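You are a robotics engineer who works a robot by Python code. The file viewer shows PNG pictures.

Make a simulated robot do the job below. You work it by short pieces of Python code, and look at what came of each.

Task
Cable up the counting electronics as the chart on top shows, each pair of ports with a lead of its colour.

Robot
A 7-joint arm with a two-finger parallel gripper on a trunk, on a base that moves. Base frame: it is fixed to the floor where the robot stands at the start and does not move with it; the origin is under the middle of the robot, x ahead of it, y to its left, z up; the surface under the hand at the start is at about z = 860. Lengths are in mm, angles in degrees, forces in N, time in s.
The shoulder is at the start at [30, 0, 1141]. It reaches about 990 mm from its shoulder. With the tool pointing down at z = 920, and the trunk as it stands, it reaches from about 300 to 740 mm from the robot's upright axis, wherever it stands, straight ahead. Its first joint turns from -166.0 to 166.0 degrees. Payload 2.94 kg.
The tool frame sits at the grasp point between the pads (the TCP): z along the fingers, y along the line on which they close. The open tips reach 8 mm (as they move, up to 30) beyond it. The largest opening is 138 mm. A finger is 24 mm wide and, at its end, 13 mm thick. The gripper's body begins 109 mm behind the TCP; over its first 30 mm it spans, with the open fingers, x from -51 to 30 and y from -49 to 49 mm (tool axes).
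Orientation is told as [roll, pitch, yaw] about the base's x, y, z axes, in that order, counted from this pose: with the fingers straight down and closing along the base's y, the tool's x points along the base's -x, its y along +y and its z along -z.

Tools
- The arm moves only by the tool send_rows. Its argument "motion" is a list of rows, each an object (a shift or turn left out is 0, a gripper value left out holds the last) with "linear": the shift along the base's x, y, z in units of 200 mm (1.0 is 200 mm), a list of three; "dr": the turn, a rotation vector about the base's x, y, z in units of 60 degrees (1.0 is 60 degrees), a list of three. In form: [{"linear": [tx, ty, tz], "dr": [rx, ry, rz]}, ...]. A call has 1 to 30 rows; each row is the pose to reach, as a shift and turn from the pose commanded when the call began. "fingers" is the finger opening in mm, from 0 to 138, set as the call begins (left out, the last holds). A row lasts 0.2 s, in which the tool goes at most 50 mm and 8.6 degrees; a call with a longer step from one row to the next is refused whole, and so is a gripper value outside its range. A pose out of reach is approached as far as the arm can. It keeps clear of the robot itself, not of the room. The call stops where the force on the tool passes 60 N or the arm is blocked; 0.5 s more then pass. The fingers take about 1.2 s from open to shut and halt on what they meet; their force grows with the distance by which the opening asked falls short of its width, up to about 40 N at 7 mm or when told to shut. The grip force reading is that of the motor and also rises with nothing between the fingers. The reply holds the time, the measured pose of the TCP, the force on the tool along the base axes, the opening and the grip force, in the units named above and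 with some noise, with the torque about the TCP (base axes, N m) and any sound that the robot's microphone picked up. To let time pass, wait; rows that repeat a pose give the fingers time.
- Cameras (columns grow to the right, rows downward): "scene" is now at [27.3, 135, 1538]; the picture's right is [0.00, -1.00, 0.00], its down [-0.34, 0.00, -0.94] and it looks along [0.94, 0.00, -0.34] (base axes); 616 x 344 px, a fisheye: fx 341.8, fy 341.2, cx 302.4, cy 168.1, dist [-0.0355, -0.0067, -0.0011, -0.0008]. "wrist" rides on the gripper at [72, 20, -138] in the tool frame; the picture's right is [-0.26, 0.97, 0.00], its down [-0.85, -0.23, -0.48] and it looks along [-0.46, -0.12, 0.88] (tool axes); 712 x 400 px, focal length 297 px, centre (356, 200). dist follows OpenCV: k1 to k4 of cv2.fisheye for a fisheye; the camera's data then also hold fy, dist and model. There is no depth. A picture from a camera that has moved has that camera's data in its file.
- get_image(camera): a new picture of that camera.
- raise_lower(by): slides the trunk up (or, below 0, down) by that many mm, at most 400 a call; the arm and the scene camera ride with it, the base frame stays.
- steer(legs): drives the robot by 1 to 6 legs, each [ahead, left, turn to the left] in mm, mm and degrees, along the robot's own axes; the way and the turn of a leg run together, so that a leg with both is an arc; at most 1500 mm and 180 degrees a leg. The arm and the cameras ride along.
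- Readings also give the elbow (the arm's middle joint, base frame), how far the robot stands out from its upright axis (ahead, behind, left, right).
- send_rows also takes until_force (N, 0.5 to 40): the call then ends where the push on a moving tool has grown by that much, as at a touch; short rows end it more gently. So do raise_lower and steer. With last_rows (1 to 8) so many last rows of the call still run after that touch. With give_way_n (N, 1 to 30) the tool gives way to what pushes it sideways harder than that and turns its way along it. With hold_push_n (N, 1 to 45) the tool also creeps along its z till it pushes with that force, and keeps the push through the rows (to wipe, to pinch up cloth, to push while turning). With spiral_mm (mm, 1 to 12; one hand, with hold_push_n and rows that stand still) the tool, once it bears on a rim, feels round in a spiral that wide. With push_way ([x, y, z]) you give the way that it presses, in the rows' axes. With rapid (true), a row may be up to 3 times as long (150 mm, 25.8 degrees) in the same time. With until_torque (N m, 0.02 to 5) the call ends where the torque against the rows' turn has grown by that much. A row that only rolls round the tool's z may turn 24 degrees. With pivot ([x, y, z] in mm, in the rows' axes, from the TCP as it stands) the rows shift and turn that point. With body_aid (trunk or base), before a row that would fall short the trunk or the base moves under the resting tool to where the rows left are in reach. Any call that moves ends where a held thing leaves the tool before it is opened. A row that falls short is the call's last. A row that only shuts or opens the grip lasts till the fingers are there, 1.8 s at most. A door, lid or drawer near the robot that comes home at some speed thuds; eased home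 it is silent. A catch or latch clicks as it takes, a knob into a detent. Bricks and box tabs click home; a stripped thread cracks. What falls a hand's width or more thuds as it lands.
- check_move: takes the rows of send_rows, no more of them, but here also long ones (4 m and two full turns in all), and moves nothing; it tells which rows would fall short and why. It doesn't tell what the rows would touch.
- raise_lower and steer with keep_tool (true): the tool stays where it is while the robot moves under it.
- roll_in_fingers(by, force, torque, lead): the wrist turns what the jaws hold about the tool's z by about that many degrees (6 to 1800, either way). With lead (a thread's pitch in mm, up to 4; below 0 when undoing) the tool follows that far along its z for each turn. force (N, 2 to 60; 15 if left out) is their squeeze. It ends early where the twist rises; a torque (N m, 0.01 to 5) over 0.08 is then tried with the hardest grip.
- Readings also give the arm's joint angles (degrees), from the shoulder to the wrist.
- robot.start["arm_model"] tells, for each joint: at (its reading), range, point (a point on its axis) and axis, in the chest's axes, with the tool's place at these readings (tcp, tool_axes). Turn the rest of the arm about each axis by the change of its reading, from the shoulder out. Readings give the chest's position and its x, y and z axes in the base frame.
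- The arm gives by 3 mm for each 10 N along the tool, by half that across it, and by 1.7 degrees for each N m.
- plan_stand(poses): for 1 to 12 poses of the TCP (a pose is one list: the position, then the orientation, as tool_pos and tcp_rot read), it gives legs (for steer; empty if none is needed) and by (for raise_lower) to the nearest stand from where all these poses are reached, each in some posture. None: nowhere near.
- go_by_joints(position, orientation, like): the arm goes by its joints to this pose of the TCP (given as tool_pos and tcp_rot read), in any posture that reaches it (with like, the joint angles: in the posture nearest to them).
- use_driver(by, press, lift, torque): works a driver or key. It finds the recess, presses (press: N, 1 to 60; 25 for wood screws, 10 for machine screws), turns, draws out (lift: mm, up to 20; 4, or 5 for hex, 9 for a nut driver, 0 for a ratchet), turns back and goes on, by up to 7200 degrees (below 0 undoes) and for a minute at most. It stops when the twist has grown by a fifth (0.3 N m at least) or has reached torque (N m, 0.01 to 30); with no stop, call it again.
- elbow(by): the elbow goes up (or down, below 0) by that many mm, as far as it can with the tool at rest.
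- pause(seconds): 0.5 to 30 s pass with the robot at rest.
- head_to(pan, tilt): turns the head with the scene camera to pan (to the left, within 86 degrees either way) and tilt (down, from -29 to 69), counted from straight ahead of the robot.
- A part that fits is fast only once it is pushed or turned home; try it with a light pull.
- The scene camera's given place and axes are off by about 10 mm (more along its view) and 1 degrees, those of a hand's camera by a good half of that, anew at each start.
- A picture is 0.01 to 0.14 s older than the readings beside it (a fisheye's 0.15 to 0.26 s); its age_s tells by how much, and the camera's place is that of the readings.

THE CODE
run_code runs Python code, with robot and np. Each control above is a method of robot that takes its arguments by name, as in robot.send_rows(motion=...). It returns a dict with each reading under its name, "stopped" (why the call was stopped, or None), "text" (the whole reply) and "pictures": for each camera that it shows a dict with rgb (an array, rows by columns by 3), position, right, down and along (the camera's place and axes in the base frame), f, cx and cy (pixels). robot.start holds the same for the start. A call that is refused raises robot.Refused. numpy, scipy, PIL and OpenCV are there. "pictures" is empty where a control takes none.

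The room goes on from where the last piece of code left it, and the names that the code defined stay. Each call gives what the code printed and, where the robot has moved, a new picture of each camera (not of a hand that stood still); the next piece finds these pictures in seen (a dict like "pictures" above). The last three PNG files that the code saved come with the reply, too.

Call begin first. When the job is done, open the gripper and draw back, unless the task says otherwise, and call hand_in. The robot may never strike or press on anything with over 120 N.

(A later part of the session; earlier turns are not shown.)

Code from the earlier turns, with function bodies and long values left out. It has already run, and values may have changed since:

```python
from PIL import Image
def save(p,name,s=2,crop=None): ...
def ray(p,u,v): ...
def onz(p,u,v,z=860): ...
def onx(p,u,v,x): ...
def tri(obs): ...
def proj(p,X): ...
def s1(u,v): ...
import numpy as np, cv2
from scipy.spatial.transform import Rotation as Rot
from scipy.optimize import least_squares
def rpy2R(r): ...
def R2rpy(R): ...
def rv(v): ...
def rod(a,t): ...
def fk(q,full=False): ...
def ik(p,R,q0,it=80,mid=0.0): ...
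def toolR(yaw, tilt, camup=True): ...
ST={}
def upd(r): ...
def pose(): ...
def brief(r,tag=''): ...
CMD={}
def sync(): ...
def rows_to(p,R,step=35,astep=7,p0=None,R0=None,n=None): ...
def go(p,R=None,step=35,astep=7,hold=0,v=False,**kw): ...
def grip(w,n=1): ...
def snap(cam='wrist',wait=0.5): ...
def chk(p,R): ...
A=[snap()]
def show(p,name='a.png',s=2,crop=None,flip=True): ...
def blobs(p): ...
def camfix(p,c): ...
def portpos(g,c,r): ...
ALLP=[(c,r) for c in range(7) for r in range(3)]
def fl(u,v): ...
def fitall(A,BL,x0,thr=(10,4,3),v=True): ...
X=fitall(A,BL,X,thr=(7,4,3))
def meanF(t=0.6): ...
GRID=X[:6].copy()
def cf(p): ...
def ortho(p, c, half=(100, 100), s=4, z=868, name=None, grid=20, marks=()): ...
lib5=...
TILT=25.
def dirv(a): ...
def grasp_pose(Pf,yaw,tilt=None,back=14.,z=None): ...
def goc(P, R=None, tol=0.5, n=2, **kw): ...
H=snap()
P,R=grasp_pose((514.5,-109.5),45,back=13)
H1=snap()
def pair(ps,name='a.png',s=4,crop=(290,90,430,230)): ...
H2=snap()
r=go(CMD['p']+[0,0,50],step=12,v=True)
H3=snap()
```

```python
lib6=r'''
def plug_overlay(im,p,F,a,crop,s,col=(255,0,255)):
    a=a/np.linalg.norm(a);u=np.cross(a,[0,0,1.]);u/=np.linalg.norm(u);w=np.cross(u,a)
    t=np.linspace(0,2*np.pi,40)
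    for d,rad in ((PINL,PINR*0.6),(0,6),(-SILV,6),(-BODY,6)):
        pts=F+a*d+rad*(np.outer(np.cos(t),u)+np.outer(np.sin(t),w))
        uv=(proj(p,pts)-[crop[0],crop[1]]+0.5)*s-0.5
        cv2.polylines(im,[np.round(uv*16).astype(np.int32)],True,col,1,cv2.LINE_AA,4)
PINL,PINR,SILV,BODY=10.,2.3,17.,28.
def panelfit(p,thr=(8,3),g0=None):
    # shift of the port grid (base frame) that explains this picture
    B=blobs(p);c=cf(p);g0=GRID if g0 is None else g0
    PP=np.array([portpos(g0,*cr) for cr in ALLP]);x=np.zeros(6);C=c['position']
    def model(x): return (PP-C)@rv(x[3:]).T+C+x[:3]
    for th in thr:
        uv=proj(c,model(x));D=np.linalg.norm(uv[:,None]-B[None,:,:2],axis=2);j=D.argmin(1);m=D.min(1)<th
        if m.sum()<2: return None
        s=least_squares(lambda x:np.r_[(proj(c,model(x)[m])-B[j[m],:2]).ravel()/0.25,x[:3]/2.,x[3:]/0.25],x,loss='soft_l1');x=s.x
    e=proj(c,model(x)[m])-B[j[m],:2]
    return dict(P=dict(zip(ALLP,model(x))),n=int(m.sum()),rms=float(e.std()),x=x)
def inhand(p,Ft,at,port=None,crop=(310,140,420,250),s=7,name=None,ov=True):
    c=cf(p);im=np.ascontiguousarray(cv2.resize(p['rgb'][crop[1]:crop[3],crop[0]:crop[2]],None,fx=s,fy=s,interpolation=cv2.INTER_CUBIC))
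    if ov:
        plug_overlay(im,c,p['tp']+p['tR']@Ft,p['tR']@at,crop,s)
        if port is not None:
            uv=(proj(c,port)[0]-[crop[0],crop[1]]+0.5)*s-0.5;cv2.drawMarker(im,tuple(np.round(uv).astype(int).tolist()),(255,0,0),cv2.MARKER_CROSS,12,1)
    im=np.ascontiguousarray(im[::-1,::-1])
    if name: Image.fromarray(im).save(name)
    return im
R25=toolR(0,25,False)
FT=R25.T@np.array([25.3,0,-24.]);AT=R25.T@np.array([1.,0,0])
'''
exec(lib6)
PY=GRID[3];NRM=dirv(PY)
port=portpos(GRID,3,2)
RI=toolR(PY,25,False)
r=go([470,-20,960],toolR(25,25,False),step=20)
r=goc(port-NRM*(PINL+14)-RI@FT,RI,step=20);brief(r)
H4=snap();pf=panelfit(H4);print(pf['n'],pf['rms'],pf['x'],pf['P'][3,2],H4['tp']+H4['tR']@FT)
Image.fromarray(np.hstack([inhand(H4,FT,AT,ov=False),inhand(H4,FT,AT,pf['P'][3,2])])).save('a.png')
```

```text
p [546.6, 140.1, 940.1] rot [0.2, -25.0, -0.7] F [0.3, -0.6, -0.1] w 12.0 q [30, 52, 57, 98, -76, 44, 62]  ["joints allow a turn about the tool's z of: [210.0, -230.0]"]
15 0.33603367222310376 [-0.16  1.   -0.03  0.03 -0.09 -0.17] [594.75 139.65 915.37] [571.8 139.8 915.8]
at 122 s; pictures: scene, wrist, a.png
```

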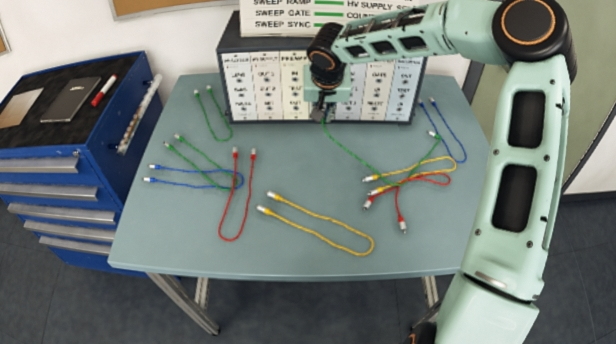

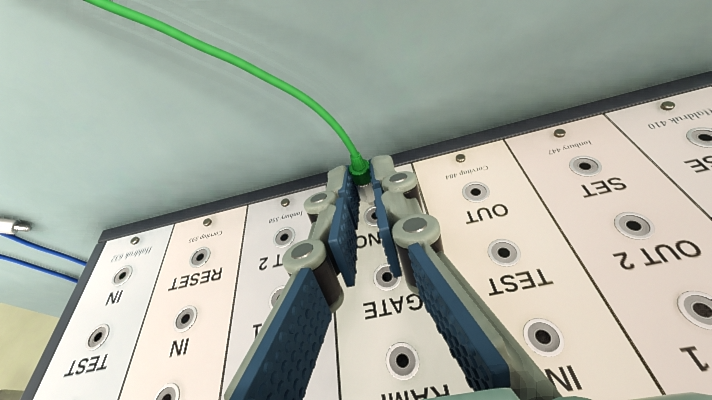

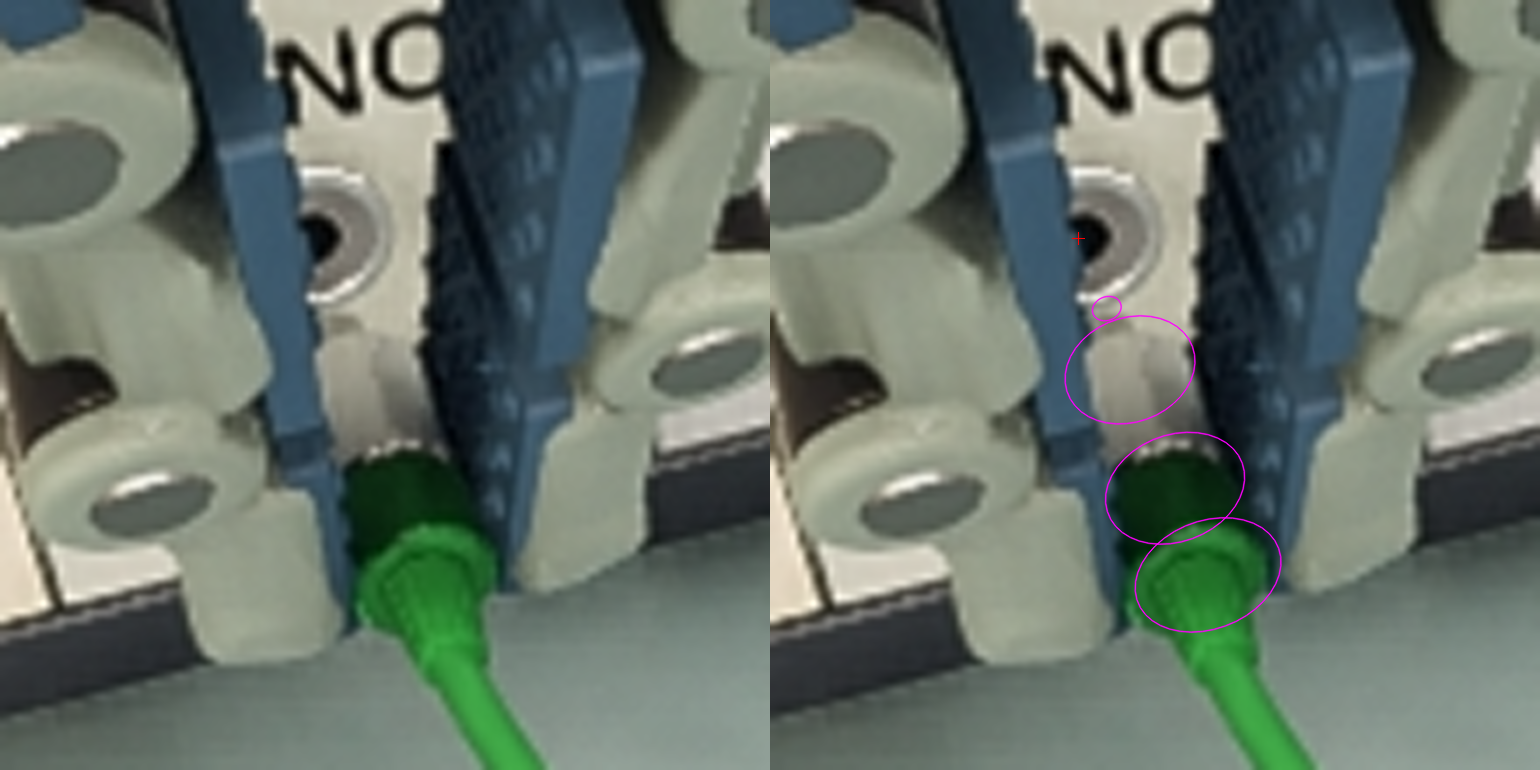

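```python
FT=R25.T@np.array([24.5,0.4,-24.6])
p,RR=pose()
e=pf['P'][3,2]-(H4['tp']+H4['tR']@FT);print(e)
rows=rows_to(CMD['p']+e+NRM*4,CMD['R'],step=2)
r=upd(robot.send_rows(motion=rows,until_force=5));brief(r);sync()
print(meanF(),ST['torque'])
H5=snap();pf=panelfit(H5);print(pf['n'],pf['rms'],pf['x'],pf['P'][3,2],H5['tp']+H5['tR']@FT)
Image.fromarray(np.hstack([inhand(H5,FT,AT,ov=False,s=5),inhand(H5,FT,AT,pf['P'][3,2],s=5)])).save('a.png')
```

```text
[23.74 -0.57  0.17]
 p [562.2, 139.8, 940.0] rot [0.0, -24.7, -0.7] F [1.6, -0.1, -0.9] w 12.0 q [28, 54, 57, 93, -74, 46, 59] stopped in row 12: the force on the tool changed by as much as was asked; the commanded pose now lies on the row's line, as far along as the tool got ["joints allow a turn about the tool's z of: [210.0, -230.0]", "stopped in row 12: the force on the tool changed by as much as was asked; the commanded pose now lies on the row's line, as far along as the tool got"]
[ 0.48  0.84 -0.22] [ 0.04 -0.03  0.07]
14 0.6043961343636011 [ 0.28  0.04  0.1  -0.04  0.06 -0.19] [594.88 138.57 915.07] [586.59 139.97 915.19]
at 126 s; pictures: scene, wrist, a.png
```

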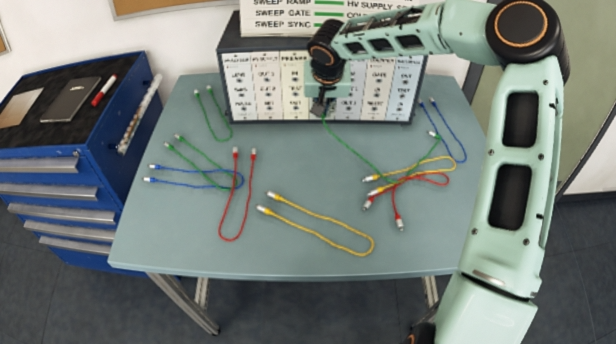

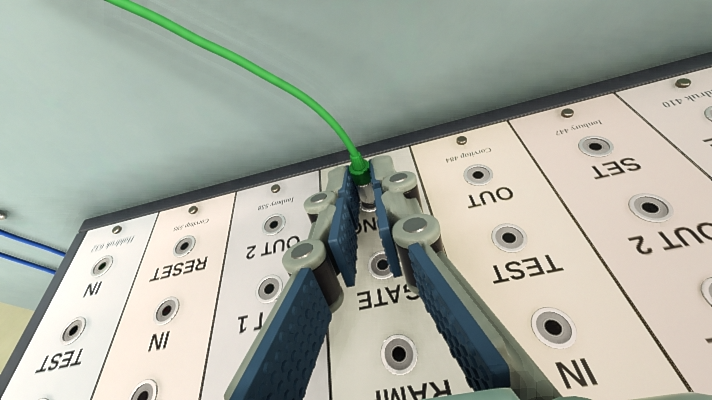

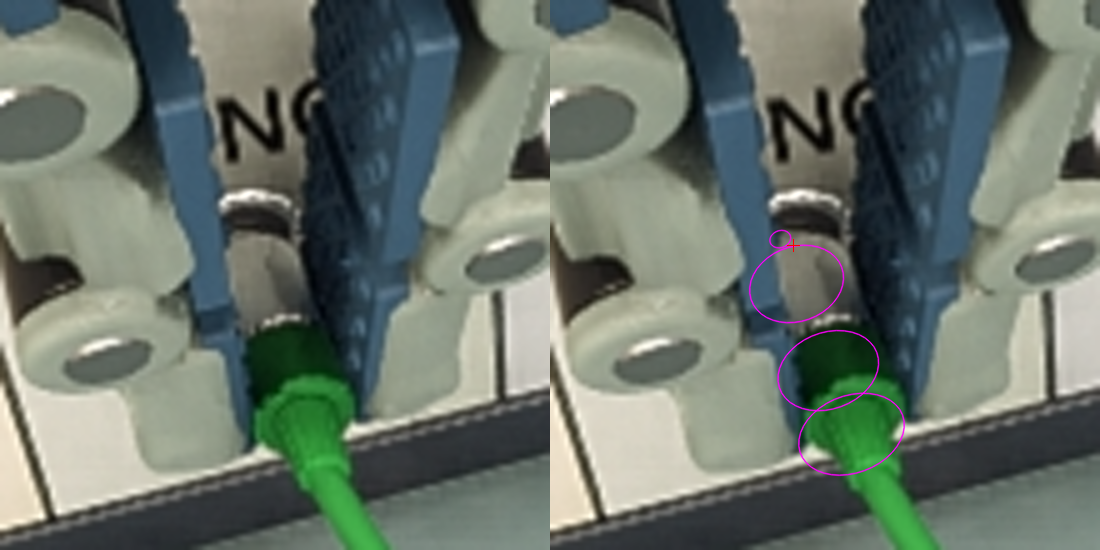

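```python
for p in A[:6]+[H,H1,H2,H3,H4,H5]:
    M=np.stack([p['right'],p['down'],p['along']],1)
    print(p['tR'].T@(p['position']-p['tp']),(p['tR'].T@M).T.ravel().round(3).tolist())
for k in range(4):
    p=snap();pf=panelfit(p);print(p['tp'],p['position'],pf['P'][3,2],pf['rms'])
print(FT,R25@FT)
```

```text
[  72.83   19.2  -138.45] [-0.263, 0.965, 0.002, -0.848, -0.23, -0.477, -0.46, -0.128, 0.879]
[  73.14   18.38 -139.14] [-0.263, 0.965, 0.0, -0.849, -0.231, -0.475, -0.458, -0.125, 0.88]
[  73.76   19.15 -138.84] [-0.261, 0.965, -0.0, -0.85, -0.23, -0.474, -0.457, -0.124, 0.881]
[  72.99   19.94 -139.33] [-0.263, 0.965, 0.001, -0.849, -0.23, -0.475, -0.458, -0.126, 0.88]
[  73.44   19.2  -139.7 ] [-0.264, 0.965, 0.001, -0.848, -0.232, -0.476, -0.459, -0.126, 0.88]
[  73.23   18.69 -139.56] [-0.262, 0.965, 0.001, -0.848, -0.229, -0.478, -0.461, -0.126, 0.878]
[  74.34   20.81 -138.6 ] [-0.261, 0.965, 0.0, -0.849, -0.23, -0.476, -0.459, -0.125, 0.879]
[  73.43   21.42 -139.23] [-0.264, 0.965, 0.0, -0.849, -0.232, -0.475, -0.458, -0.126, 0.88]
[  72.89   19.95 -139.27] [-0.262, 0.965, 0.0, -0.848, -0.23, -0.477, -0.46, -0.125, 0.879]
[  72.4    19.88 -138.49] [-0.261, 0.965, -0.0, -0.849, -0.23, -0.475, -0.458, -0.124, 0.88]
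[  73.24   19.96 -139.46] [-0.263, 0.965, 0.0, -0.85, -0.232, -0.473, -0.456, -0.125, 0.881]
[  72.14   18.77 -138.48] [-0.262, 0.965, 0.003, -0.849, -0.229, -0.476, -0.459, -0.127, 0.879]
[562.  139.6 939.7] [ 437.9  158.6 1034.4] [594.87 138.53 915.06] 0.6565454710057299
[562.  139.6 939.7] [ 438.   158.6 1034.4] [594.98 138.54 915.06] 0.6332300384528585
[562.  139.6 939.7] [ 438.   158.6 1034.4] [594.97 138.56 915.04] 0.6103928068802907
[562.  139.6 939.7] [ 438.   158.6 1034.4] [594.98 138.57 915.04] 0.6365844305957359
[-11.81   0.4   32.65] [ 24.5   0.4 -24.6]
at 128 s; pictures: scene, wrist
```

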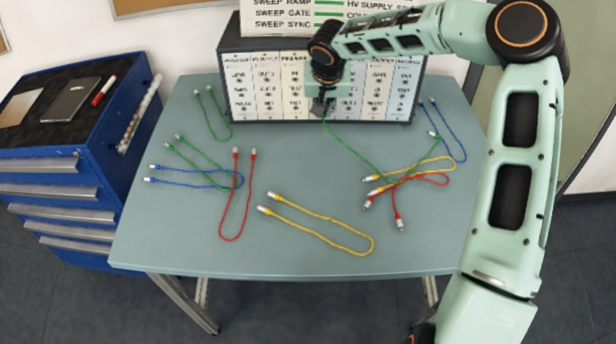

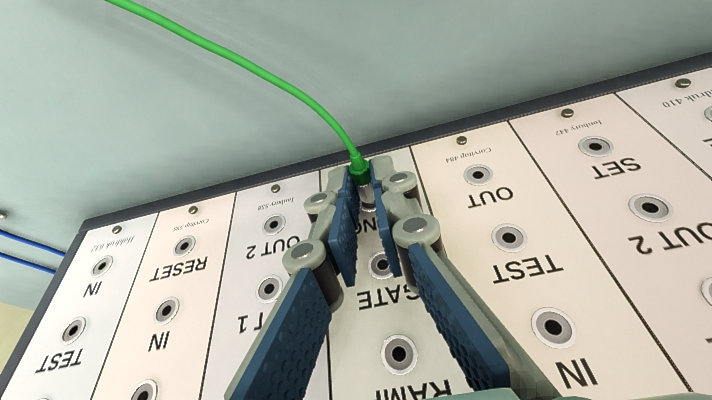

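```python
allp=A+[H,H1,H2,H3,H4,H5]
MP=np.mean([p['tR'].T@(p['position']-p['tp']) for p in allp],0)
MR=Rot.from_matrix([p['tR'].T@np.stack([p['right'],p['down'],p['along']],1) for p in allp]).mean().as_matrix()
print(MP,MR)
def fromtool(p):
    q=dict(p);q['position']=p['tp']+p['tR']@MP;q['right'],q['down'],q['along']=(p['tR']@MR).T;return q
BLa=[blobs(p) for p in allp]
X1=fitall(allp,BLa,X,thr=(5,4,3))
X2=fitall([fromtool(p) for p in allp],BLa,X,thr=(5,4,3))
```

```text
[  73.04   19.53 -139.33] [[-0.26 -0.85 -0.46]
 [ 0.97 -0.23 -0.13]
 [ 0.   -0.48  0.88]]
243 [594.37 138.95 960.45  -0.95  68.05  44.95   0.33  -0.94   0.35  -1.14
  -0.18   5.69  -0.15] rms 0.9041203906406897
sd [0.22 0.17 0.29 0.06 0.05 0.08 0.05 0.05 0.03 0.29 0.3  0.5  0.17]
0 15 [0.88 0.1 ] [0.26 0.11]
1 14 [1.51 1.07] [0.33 0.2 ]
2 16 [0.13 0.43] [0.16 0.18]
3 14 [ 0.03 -0.03] [0.45 0.13]
4 13 [-0.28 -1.06] [0.18 0.23]
5 10 [ 1.43 -0.2 ] [0.29 0.3 ]
6 16 [-0.26  1.11] [0.14 0.06]
7 18 [-0.14 -1.39] [0.25 0.26]
8 14 [-0.52 -2.18] [0.25 0.31]
9 15 [0.07 0.71] [0.18 0.22]
10 21 [-0.02 -0.04] [0.05 0.1 ]
11 18 [-1.84  0.09] [0.16 0.09]
12 11 [ 0.45 -0.45] [0.08 0.06]
13 5 [-0.41  2.28] [0.13 0.2 ]
14 5 [0.17 0.2 ] [0.1  0.16]
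15 4 [-1.51 -0.06] [0.24 0.2 ]
16 6 [0.76 1.11] [0.03 0.25]
17 15 [-0.85 -0.17] [0.6  0.21]
18 13 [ 0.83 -0.08] [0.51 0.51]
245 [595.62 139.3  960.12  -1.07  68.17  45.     0.34  -0.93   0.42  -0.89
  -0.05   7.43  -0.56] rms 0.6730887189285499
sd [0.17 0.13 0.23 0.05 0.03 0.06 0.04 0.04 0.02 0.22 0.23 0.37 0.12]
0 15 [-0.21  0.25] [0.27 0.18]
1 14 [0.21 0.82] [0.33 0.1 ]
2 16 [ 0.48 -0.96] [0.2  0.24]
3 14 [ 0.32 -0.02] [0.57 0.12]
4 13 [-1.16 -0.98] [0.18 0.23]
5 10 [0.49 0.42] [0.24 0.15]
6 16 [0.23 0.85] [0.15 0.07]
7 18 [-0.79 -0.18] [0.18 0.18]
8 14 [0.04 1.17] [0.33 0.26]
9 15 [ 0.29 -0.49] [0.11 0.41]
10 21 [ 0.27 -0.2 ] [0.17 0.16]
11 18 [-0.36 -0.07] [0.1  0.08]
12 11 [-0.12 -0.19] [0.14 0.14]
13 5 [0.24 0.16] [0.1  0.14]
14 5 [ 1.06 -0.67] [0.3 0.1]
15 4 [-1.57  0.48] [0.13 0.3 ]
16 6 [0.61 0.43] [0.29 0.3 ]
17 16 [-0.05 -0.94] [0.57 0.71]
18 14 [-0.23  0.83] [1.03 0.62]
at 128 s; pictures: none, as the robot has not moved
```

```python
CAL=X2[6:13].copy();GRID=X2[:6].copy();PY=GRID[3];NRM=dirv(PY);LAT=dirv(PY+90)
def cf(p):
    if p.get('model')=='fisheye': return p
    return camfix(fromtool(p) if 'tp' in p else p,CAL)
FT=R25.T@np.array([23.3,0.,-23.8])
go(CMD['p']-NRM*4,hold=1)
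H5=snap();pf=panelfit(H5);Fp=H5['tp']+H5['tR']@FT;e=pf['P'][3,2]-Fp;print(pf['n'],pf['rms'],pf['x'],e)
Image.fromarray(np.hstack([inhand(H3,FT,AT,s=6),inhand(H5,FT,AT,pf['P'][3,2],s=6)])).save('a.png')
```

```text
13 0.37641783046082294 [ 1.28 -0.18 -0.55  0.04  0.03 -0.02] [14.1   0.73 -0.66]
at 130 s; pictures: scene, wrist, a.png
```

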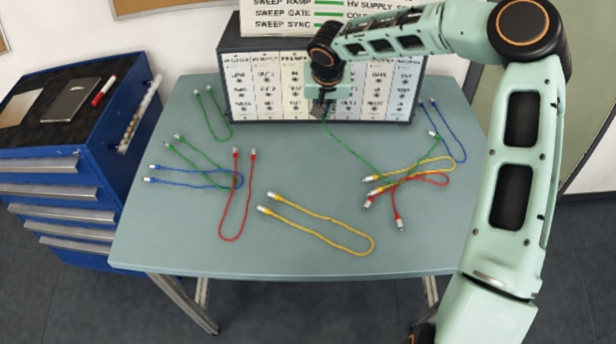

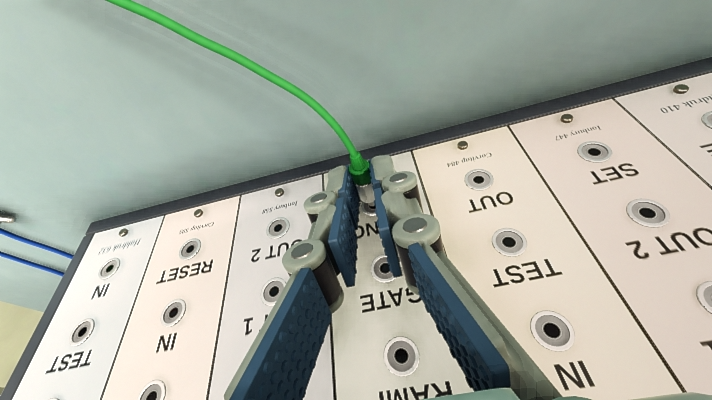

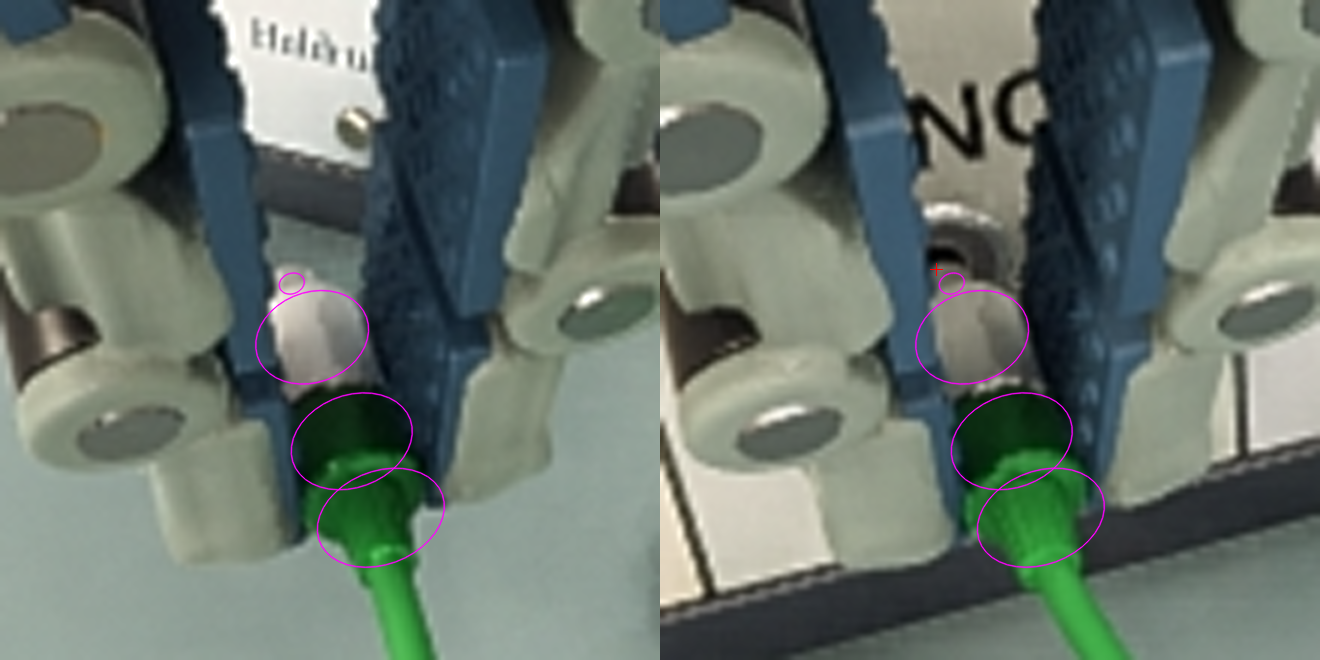

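```python
ep=e-NRM*(e@NRM)
go(CMD['p']+ep+NRM*3,hold=1)
for k in range(12):
    r=upd(robot.send_rows(motion=rows_to(CMD['p']+NRM*1.2,CMD['R'])*4));CMD['p']=CMD['p']+NRM*1.2
    F=np.array(r.get('mean force',r['wrist_force']));p,RR=pose()
    print(k,CMD['p'],p,F,r['torque'],r['gripper_width'],[l for l in r['text'].split('\n') if 'sound' in l or 'click' in l])
    if F[0]<-12: break
H6=snap();pf=panelfit(H6);Fp=H6['tp']+H6['tR']@FT;print(pf['P'][3,2]-Fp)
Image.fromarray(np.hstack([inhand(H5,FT,AT,s=6,ov=False),inhand(H6,FT,AT,pf['P'][3,2],s=6,ov=False)])).save('a.png')
```

```text
0 [562.42 140.79 939.34] [562.6 138.8 939. ] [-2.99 -0.74 -0.15] [0.0, 0.01, -0.03] 12.0 []
1 [563.62 140.77 939.34] [563.1 138.9 938.9] [-4.18 -1.81  2.05] [-0.05, 0.03, -0.04] 12.0 []
2 [564.82 140.75 939.34] [562.8 138.8 938.4] [-4.7  -1.9   0.62] [-0.07, 0.11, -0.05] 12.0 []
3 [566.02 140.72 939.34] [562.6 139.4 939. ] [-5.17 -0.75  0.57] [-0.02, 0.09, -0.03] 12.0 []
4 [567.22 140.7  939.34] [565.  140.1 938.7] [-7.58 -1.8   1.45] [-0.06, 0.12, -0.1] 12.0 []
5 [568.42 140.68 939.34] [565.2 140.1 938.6] [-8.56 -2.3   2.3 ] [-0.03, 0.1, -0.09] 12.0 []
6 [569.62 140.66 939.34] [565.4 140.3 939.3] [-10.27  -1.87   0.79] [-0.05, 0.24, -0.09] 12.0 []
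7 [570.82 140.63 939.34] [568.4 139.2 940.1] [-8.39 -2.03  0.34] [-0.06, 0.17, -0.05] 12.0 []
8 [572.02 140.61 939.34] [568.1 139.3 939.4] [-7.98 -1.88  0.4 ] [-0.05, 0.17, -0.02] 12.0 []
9 [573.22 140.59 939.34] [569.5 138.5 939.6] [-9.89 -2.18  0.64] [-0.05, 0.22, -0.05] 12.0 []
10 [574.42 140.57 939.34] [569.6 138.6 939.7] [-11.06  -3.33   0.98] [-0.1, 0.31, -0.1] 12.0 []
11 [575.62 140.54 939.34] [569.7 138.7 939.7] [-15.25  -3.82   3.08] [-0.08, 0.32, -0.07] 12.0 []
[ 3.61  0.23 -1.05]
at 142 s; pictures: scene, wrist, a.png
```

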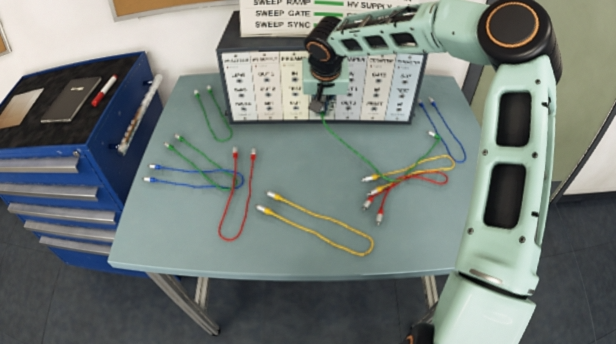

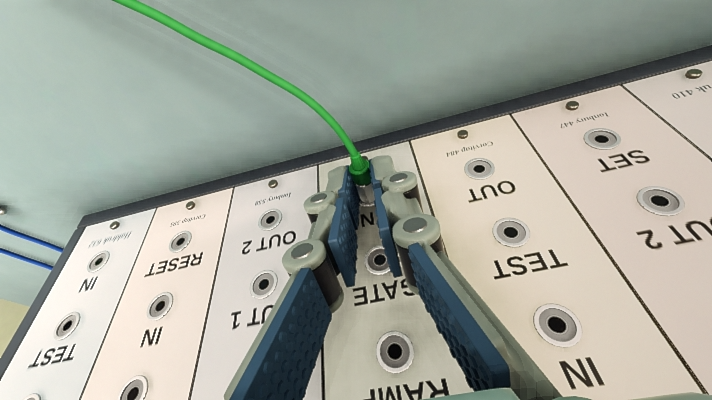

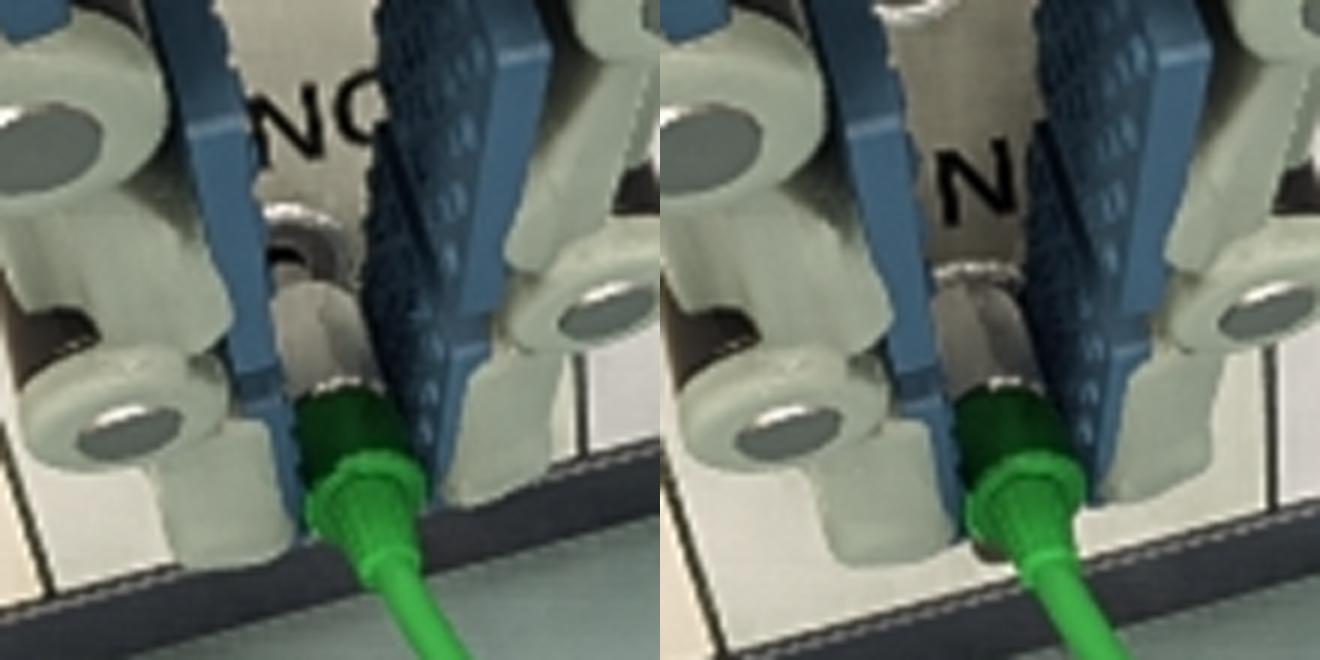

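```python
def extra(r): return [l for l in r['text'].split('\n') if l.split(':')[0] not in ('t','tool_pos','tcp_rot','wrist_force','torque','gripper_width','grasp_force','joint angles','elbow','trunk travel left (down, up)','robot x, y, heading','stands out','chest position','chest axes','head pan, tilt','mean force',"joints allow a turn about the tool's z of")]
for k in range(3):
    d=NRM*1.2+(np.array([0,-0.6,0.2]) if k==0 else 0)
    r=upd(robot.send_rows(motion=rows_to(CMD['p']+d,CMD['R'])*4));CMD['p']=CMD['p']+d
    F=meanF();p,RR=pose()
    print(k,CMD['p'],p,F,r['torque'],r['gripper_width'],extra(r))
    if F[0]<-22: break
H7=snap();pf=panelfit(H7);Fp=H7['tp']+H7['tR']@FT;print(pf['P'][3,2]-Fp)
Image.fromarray(np.hstack([inhand(H6,FT,AT,s=6,ov=False),inhand(H7,FT,AT,pf['P'][3,2],s=6,ov=False)])).save('a.png')
```

```text
0 [576.82 139.92 939.54] [569.8 138.6 939.9] [-17.59  -2.63   1.89] [-0.11, 0.4, -0.07] 12.0 []
1 [578.02 139.9  939.54] [569.9 138.6 939.9] [-19.45  -2.38   1.96] [-0.06, 0.41, -0.04] 12.0 []
2 [579.22 139.88 939.54] [570.  138.5 939.8] [-21.05  -1.56   3.46] [-0.07, 0.46, -0.03] 12.0 []
[ 3.44  0.3  -0.88]
at 147 s; pictures: scene, wrist, a.png
```

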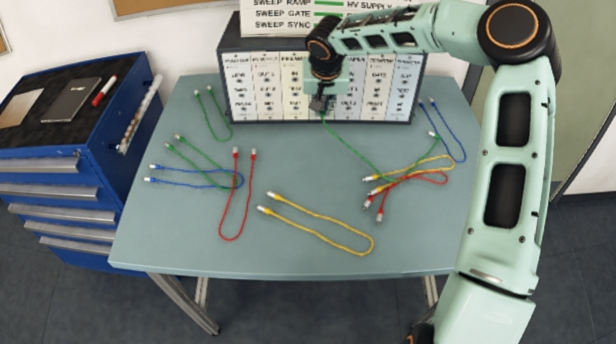

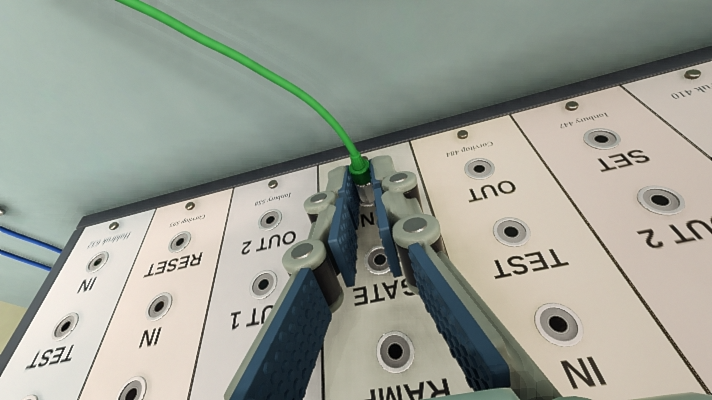

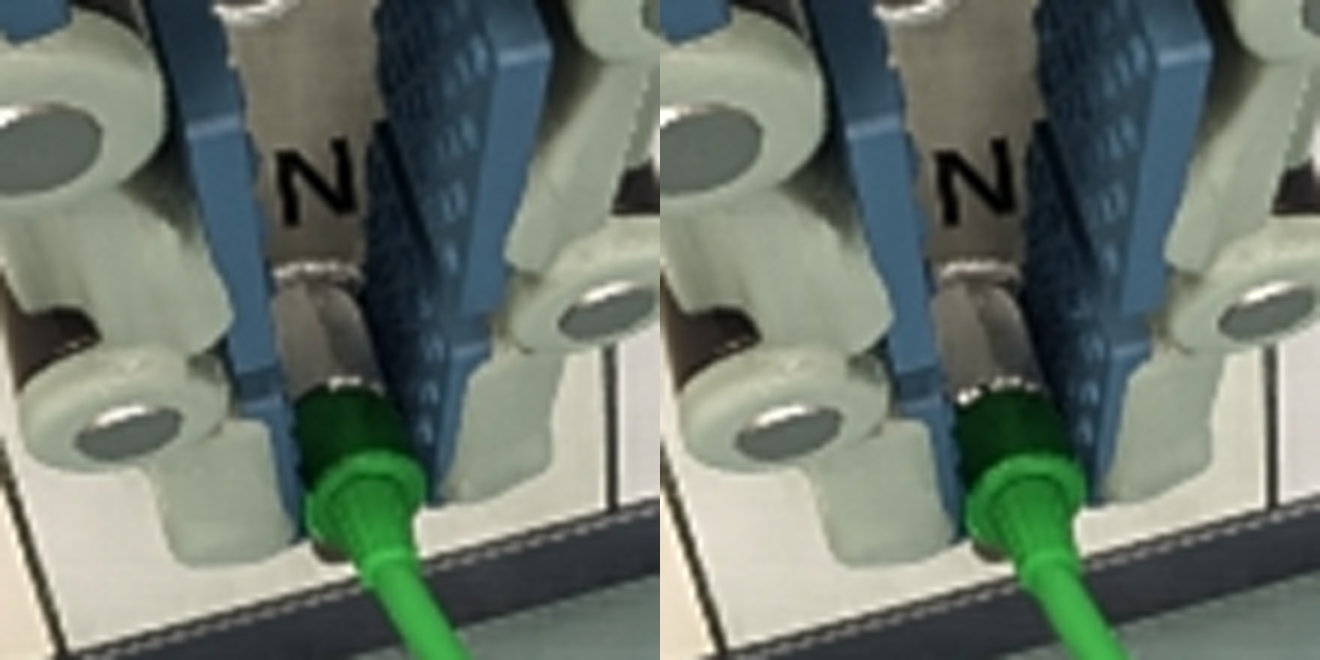

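```python
p,RR=pose()
go(p-NRM*0.2,hold=2);print(meanF(),ST['tool_pos'])
grip(26)
H8=snap()
go(CMD['p']+[-15,0,35],hold=1)
grip(100)
r=go([520,100,960],toolR(50,30,False),v=True)
r=go([515,130,950],toolR(70,30,False),v=True)
H9=snap()
def zoom(p,P,half=40,s=8,name=None):
    u,v=proj(cf(p),P)[0].round().astype(int);im=cv2.getRectSubPix(p['rgb'],(2*half,2*half),(float(u),float(v)))
    im=np.ascontiguousarray(cv2.resize(im,None,fx=s,fy=s,interpolation=cv2.INTER_CUBIC)[::-1,::-1])
    if name: Image.fromarray(im).save(name)
    return im
Image.fromarray(np.hstack([zoom(H8,portpos(GRID,3,2)-NRM*10),zoom(H9,portpos(GRID,3,2)-NRM*10)])).save('a.png')
```

```text
[-1.09  1.42 -1.25] [569.5 138.2 939.4]
 p [519.8, 100.0, 959.8] rot [-0.2, -30.2, 50.2] F [0.3, 0.3, 0.1] w 99.8 q [54, 69, 79, 98, -63, 47, -15]  ["joints allow a turn about the tool's z of: [270.0, -160.0]"]
 p [515.3, 128.8, 949.5] rot [-0.2, -30.3, 70.5] F [0.7, 0.5, -0.2] w 99.8 q [50, 77, 83, 89, -58, 58, -39]  ["joints allow a turn about the tool's z of: [280.0, -140.0]"]
at 155 s; pictures: scene, wrist, a.png
```

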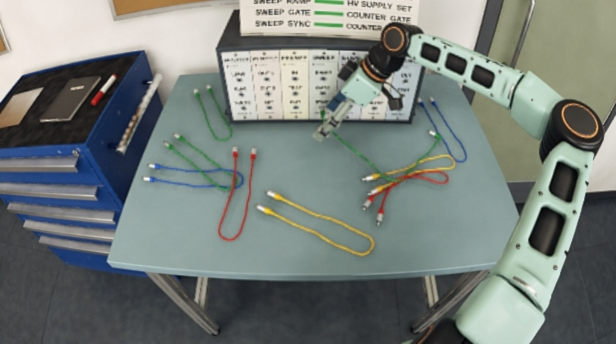

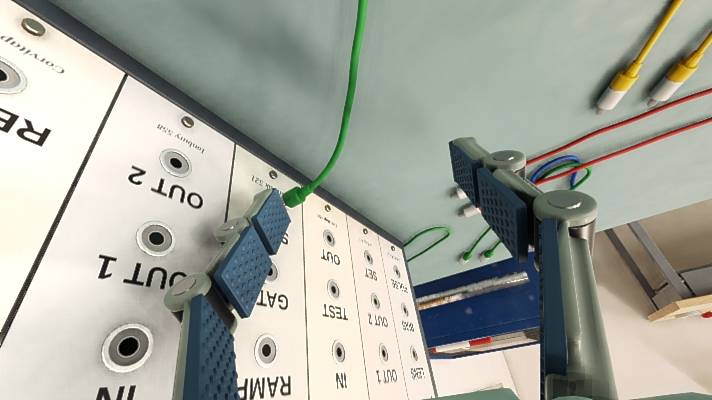

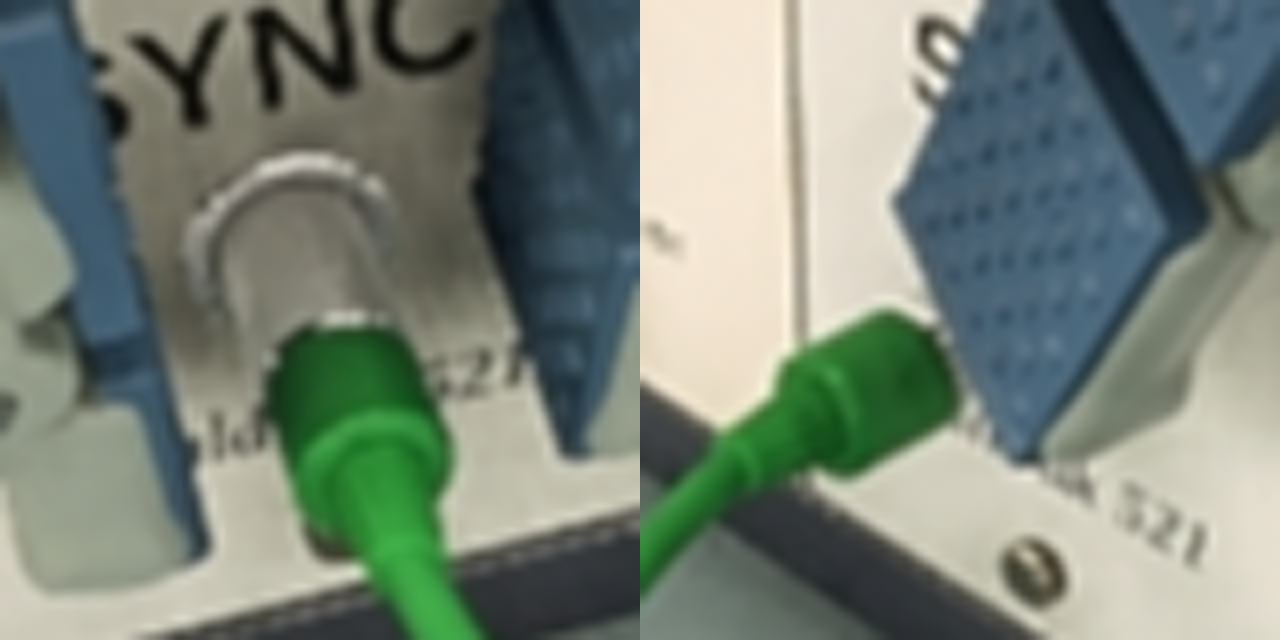

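```python
grip(10)
r=go([522,150,950],toolR(70,30,False),v=True)
H9=snap()
im=zoom(H9,portpos(GRID,3,2)-NRM*10,half=35,s=10)
def ov_seated(p,cr,half=35,s=10,gap=0):
    c=cf(p);pf=panelfit(p);P=pf['P'][cr] if pf else portpos(GRID,*cr)
    u,v=proj(c,P-NRM*10)[0].round().astype(int);crop=(u-half,v-half,u+half,v+half)
    im=np.ascontiguousarray(cv2.resize(p['rgb'][crop[1]:crop[3],crop[0]:crop[2]],None,fx=s,fy=s,interpolation=cv2.INTER_CUBIC));im0=im.copy()
    plug_overlay(im,c,P-NRM*gap,NRM,crop,s)
    return np.hstack([im0[::-1,::-1],im[::-1,::-1]])
Image.fromarray(ov_seated(H9,(3,2))).save('a.png')
```

```text
p [521.4, 148.9, 948.2] rot [-0.1, -30.3, 70.2] F [-0.5, -0.5, 0.0] w 10.0 q [47, 76, 82, 88, -58, 58, -37]  ["joints allow a turn about the tool's z of: [280.0, -140.0]"]
at 157 s; pictures: scene, wrist, a.png
```

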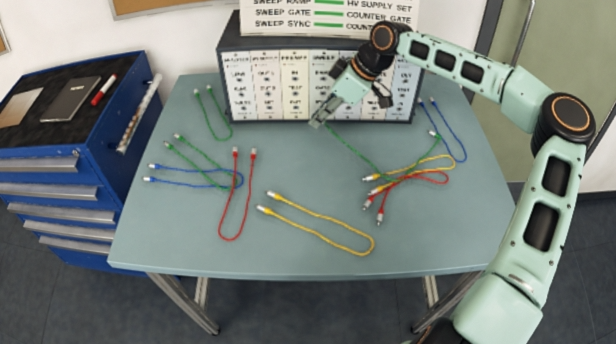

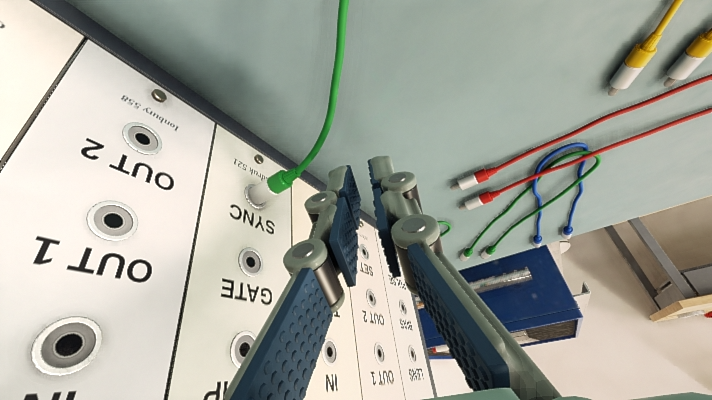

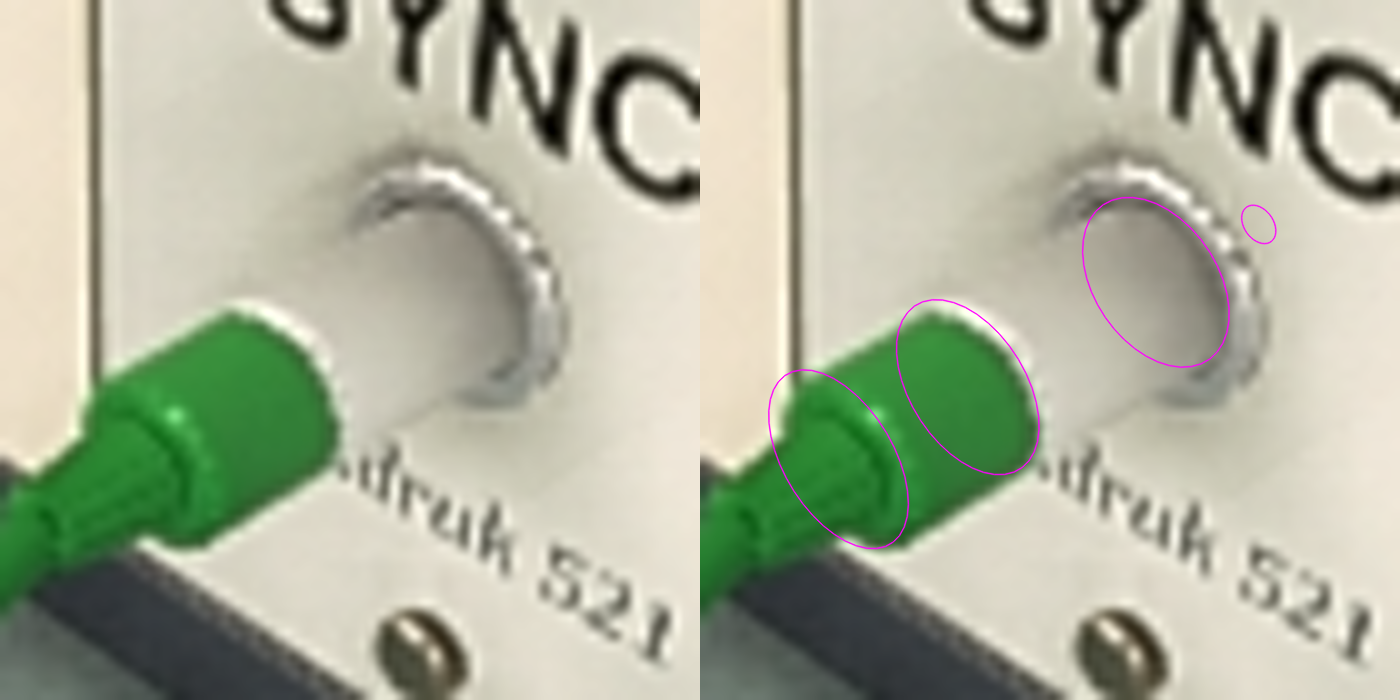

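```python
FT=R25.T@np.array([26.,0.2,-24.6])
go([480,60,1010],toolR(30,15,False))
r=go([480,-110,1040],toolR(0,-5,False),v=True)
V=snap()
ortho(V,(420,-80),(180,190),3,name='a.png',z=864)
```

```text
p [480.1, -110.5, 1039.8] rot [0.2, 4.6, 0.3] F [0.3, -0.4, -0.2] w 10.0 q [48, 57, 66, 68, -49, 88, 10]  ["joints allow a turn about the tool's z of: [180.0, -190.0]"]
at 161 s; pictures: scene, wrist, a.png
```

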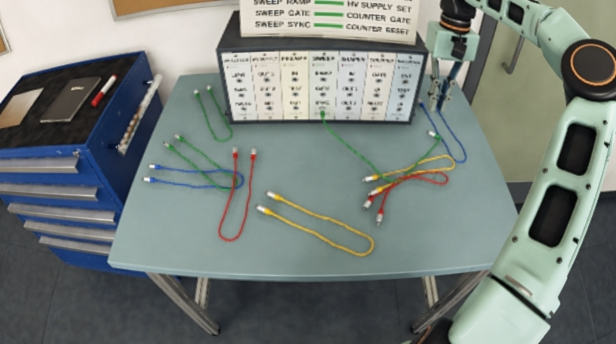

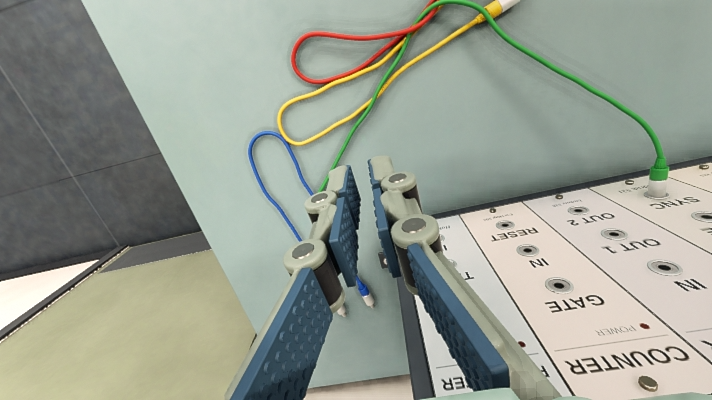

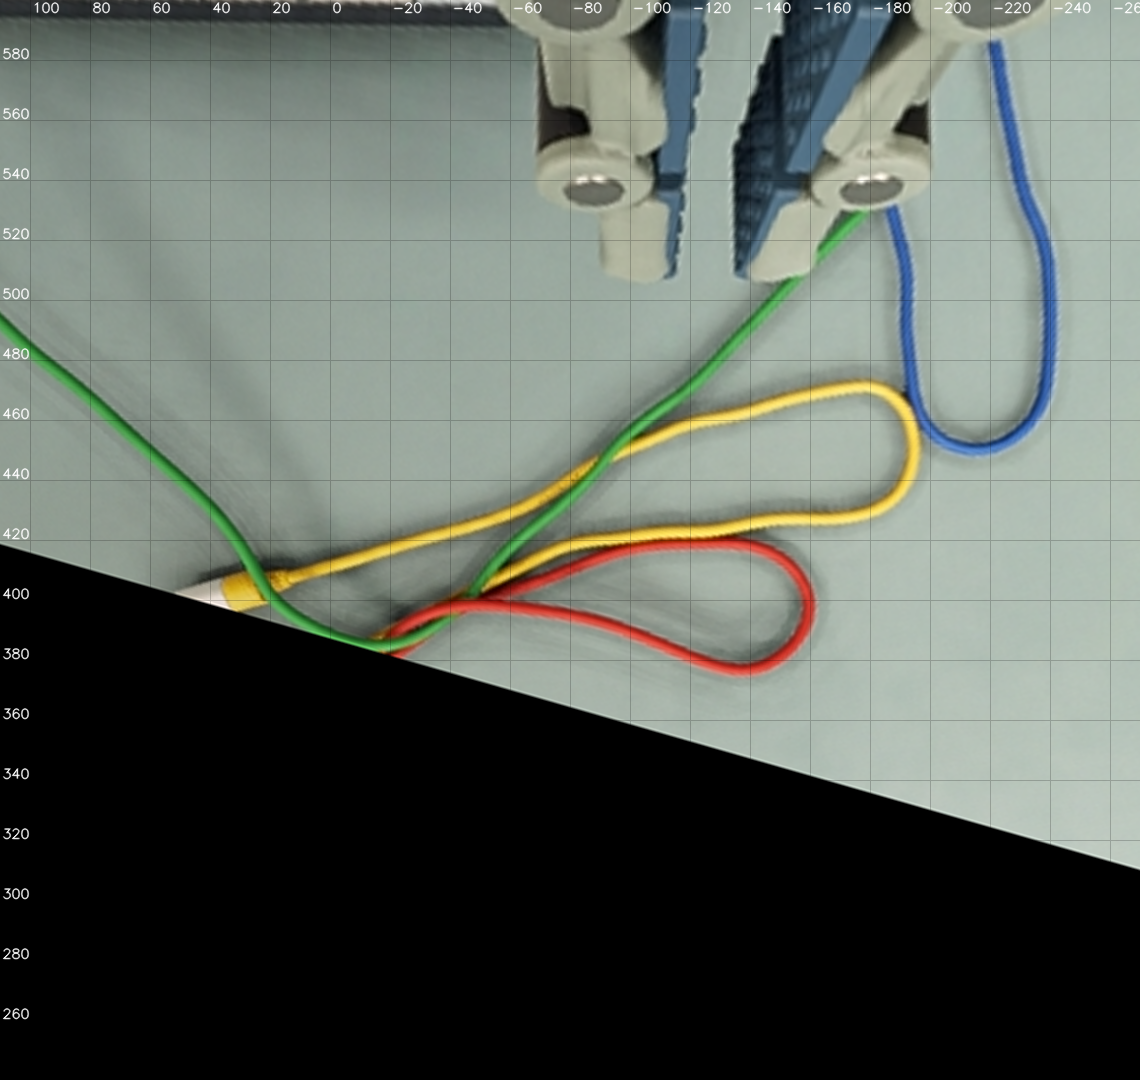

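```python
grip(40)
r=go([540,-170,960],toolR(-35,20,False),v=True)
V=snap()
ortho(V,(550,-180),(60,60),6,name='a.png',z=866,grid=10)
```

```text
p [540.3, -169.6, 960.1] rot [-0.2, -20.3, -34.8] F [-0.1, 0.4, 0.0] w 40.3 q [50, 53, 53, 84, -63, 52, 55]  ["joints allow a turn about the tool's z of: [190.0, -230.0]"]
at 164 s; pictures: scene, wrist, a.png
```

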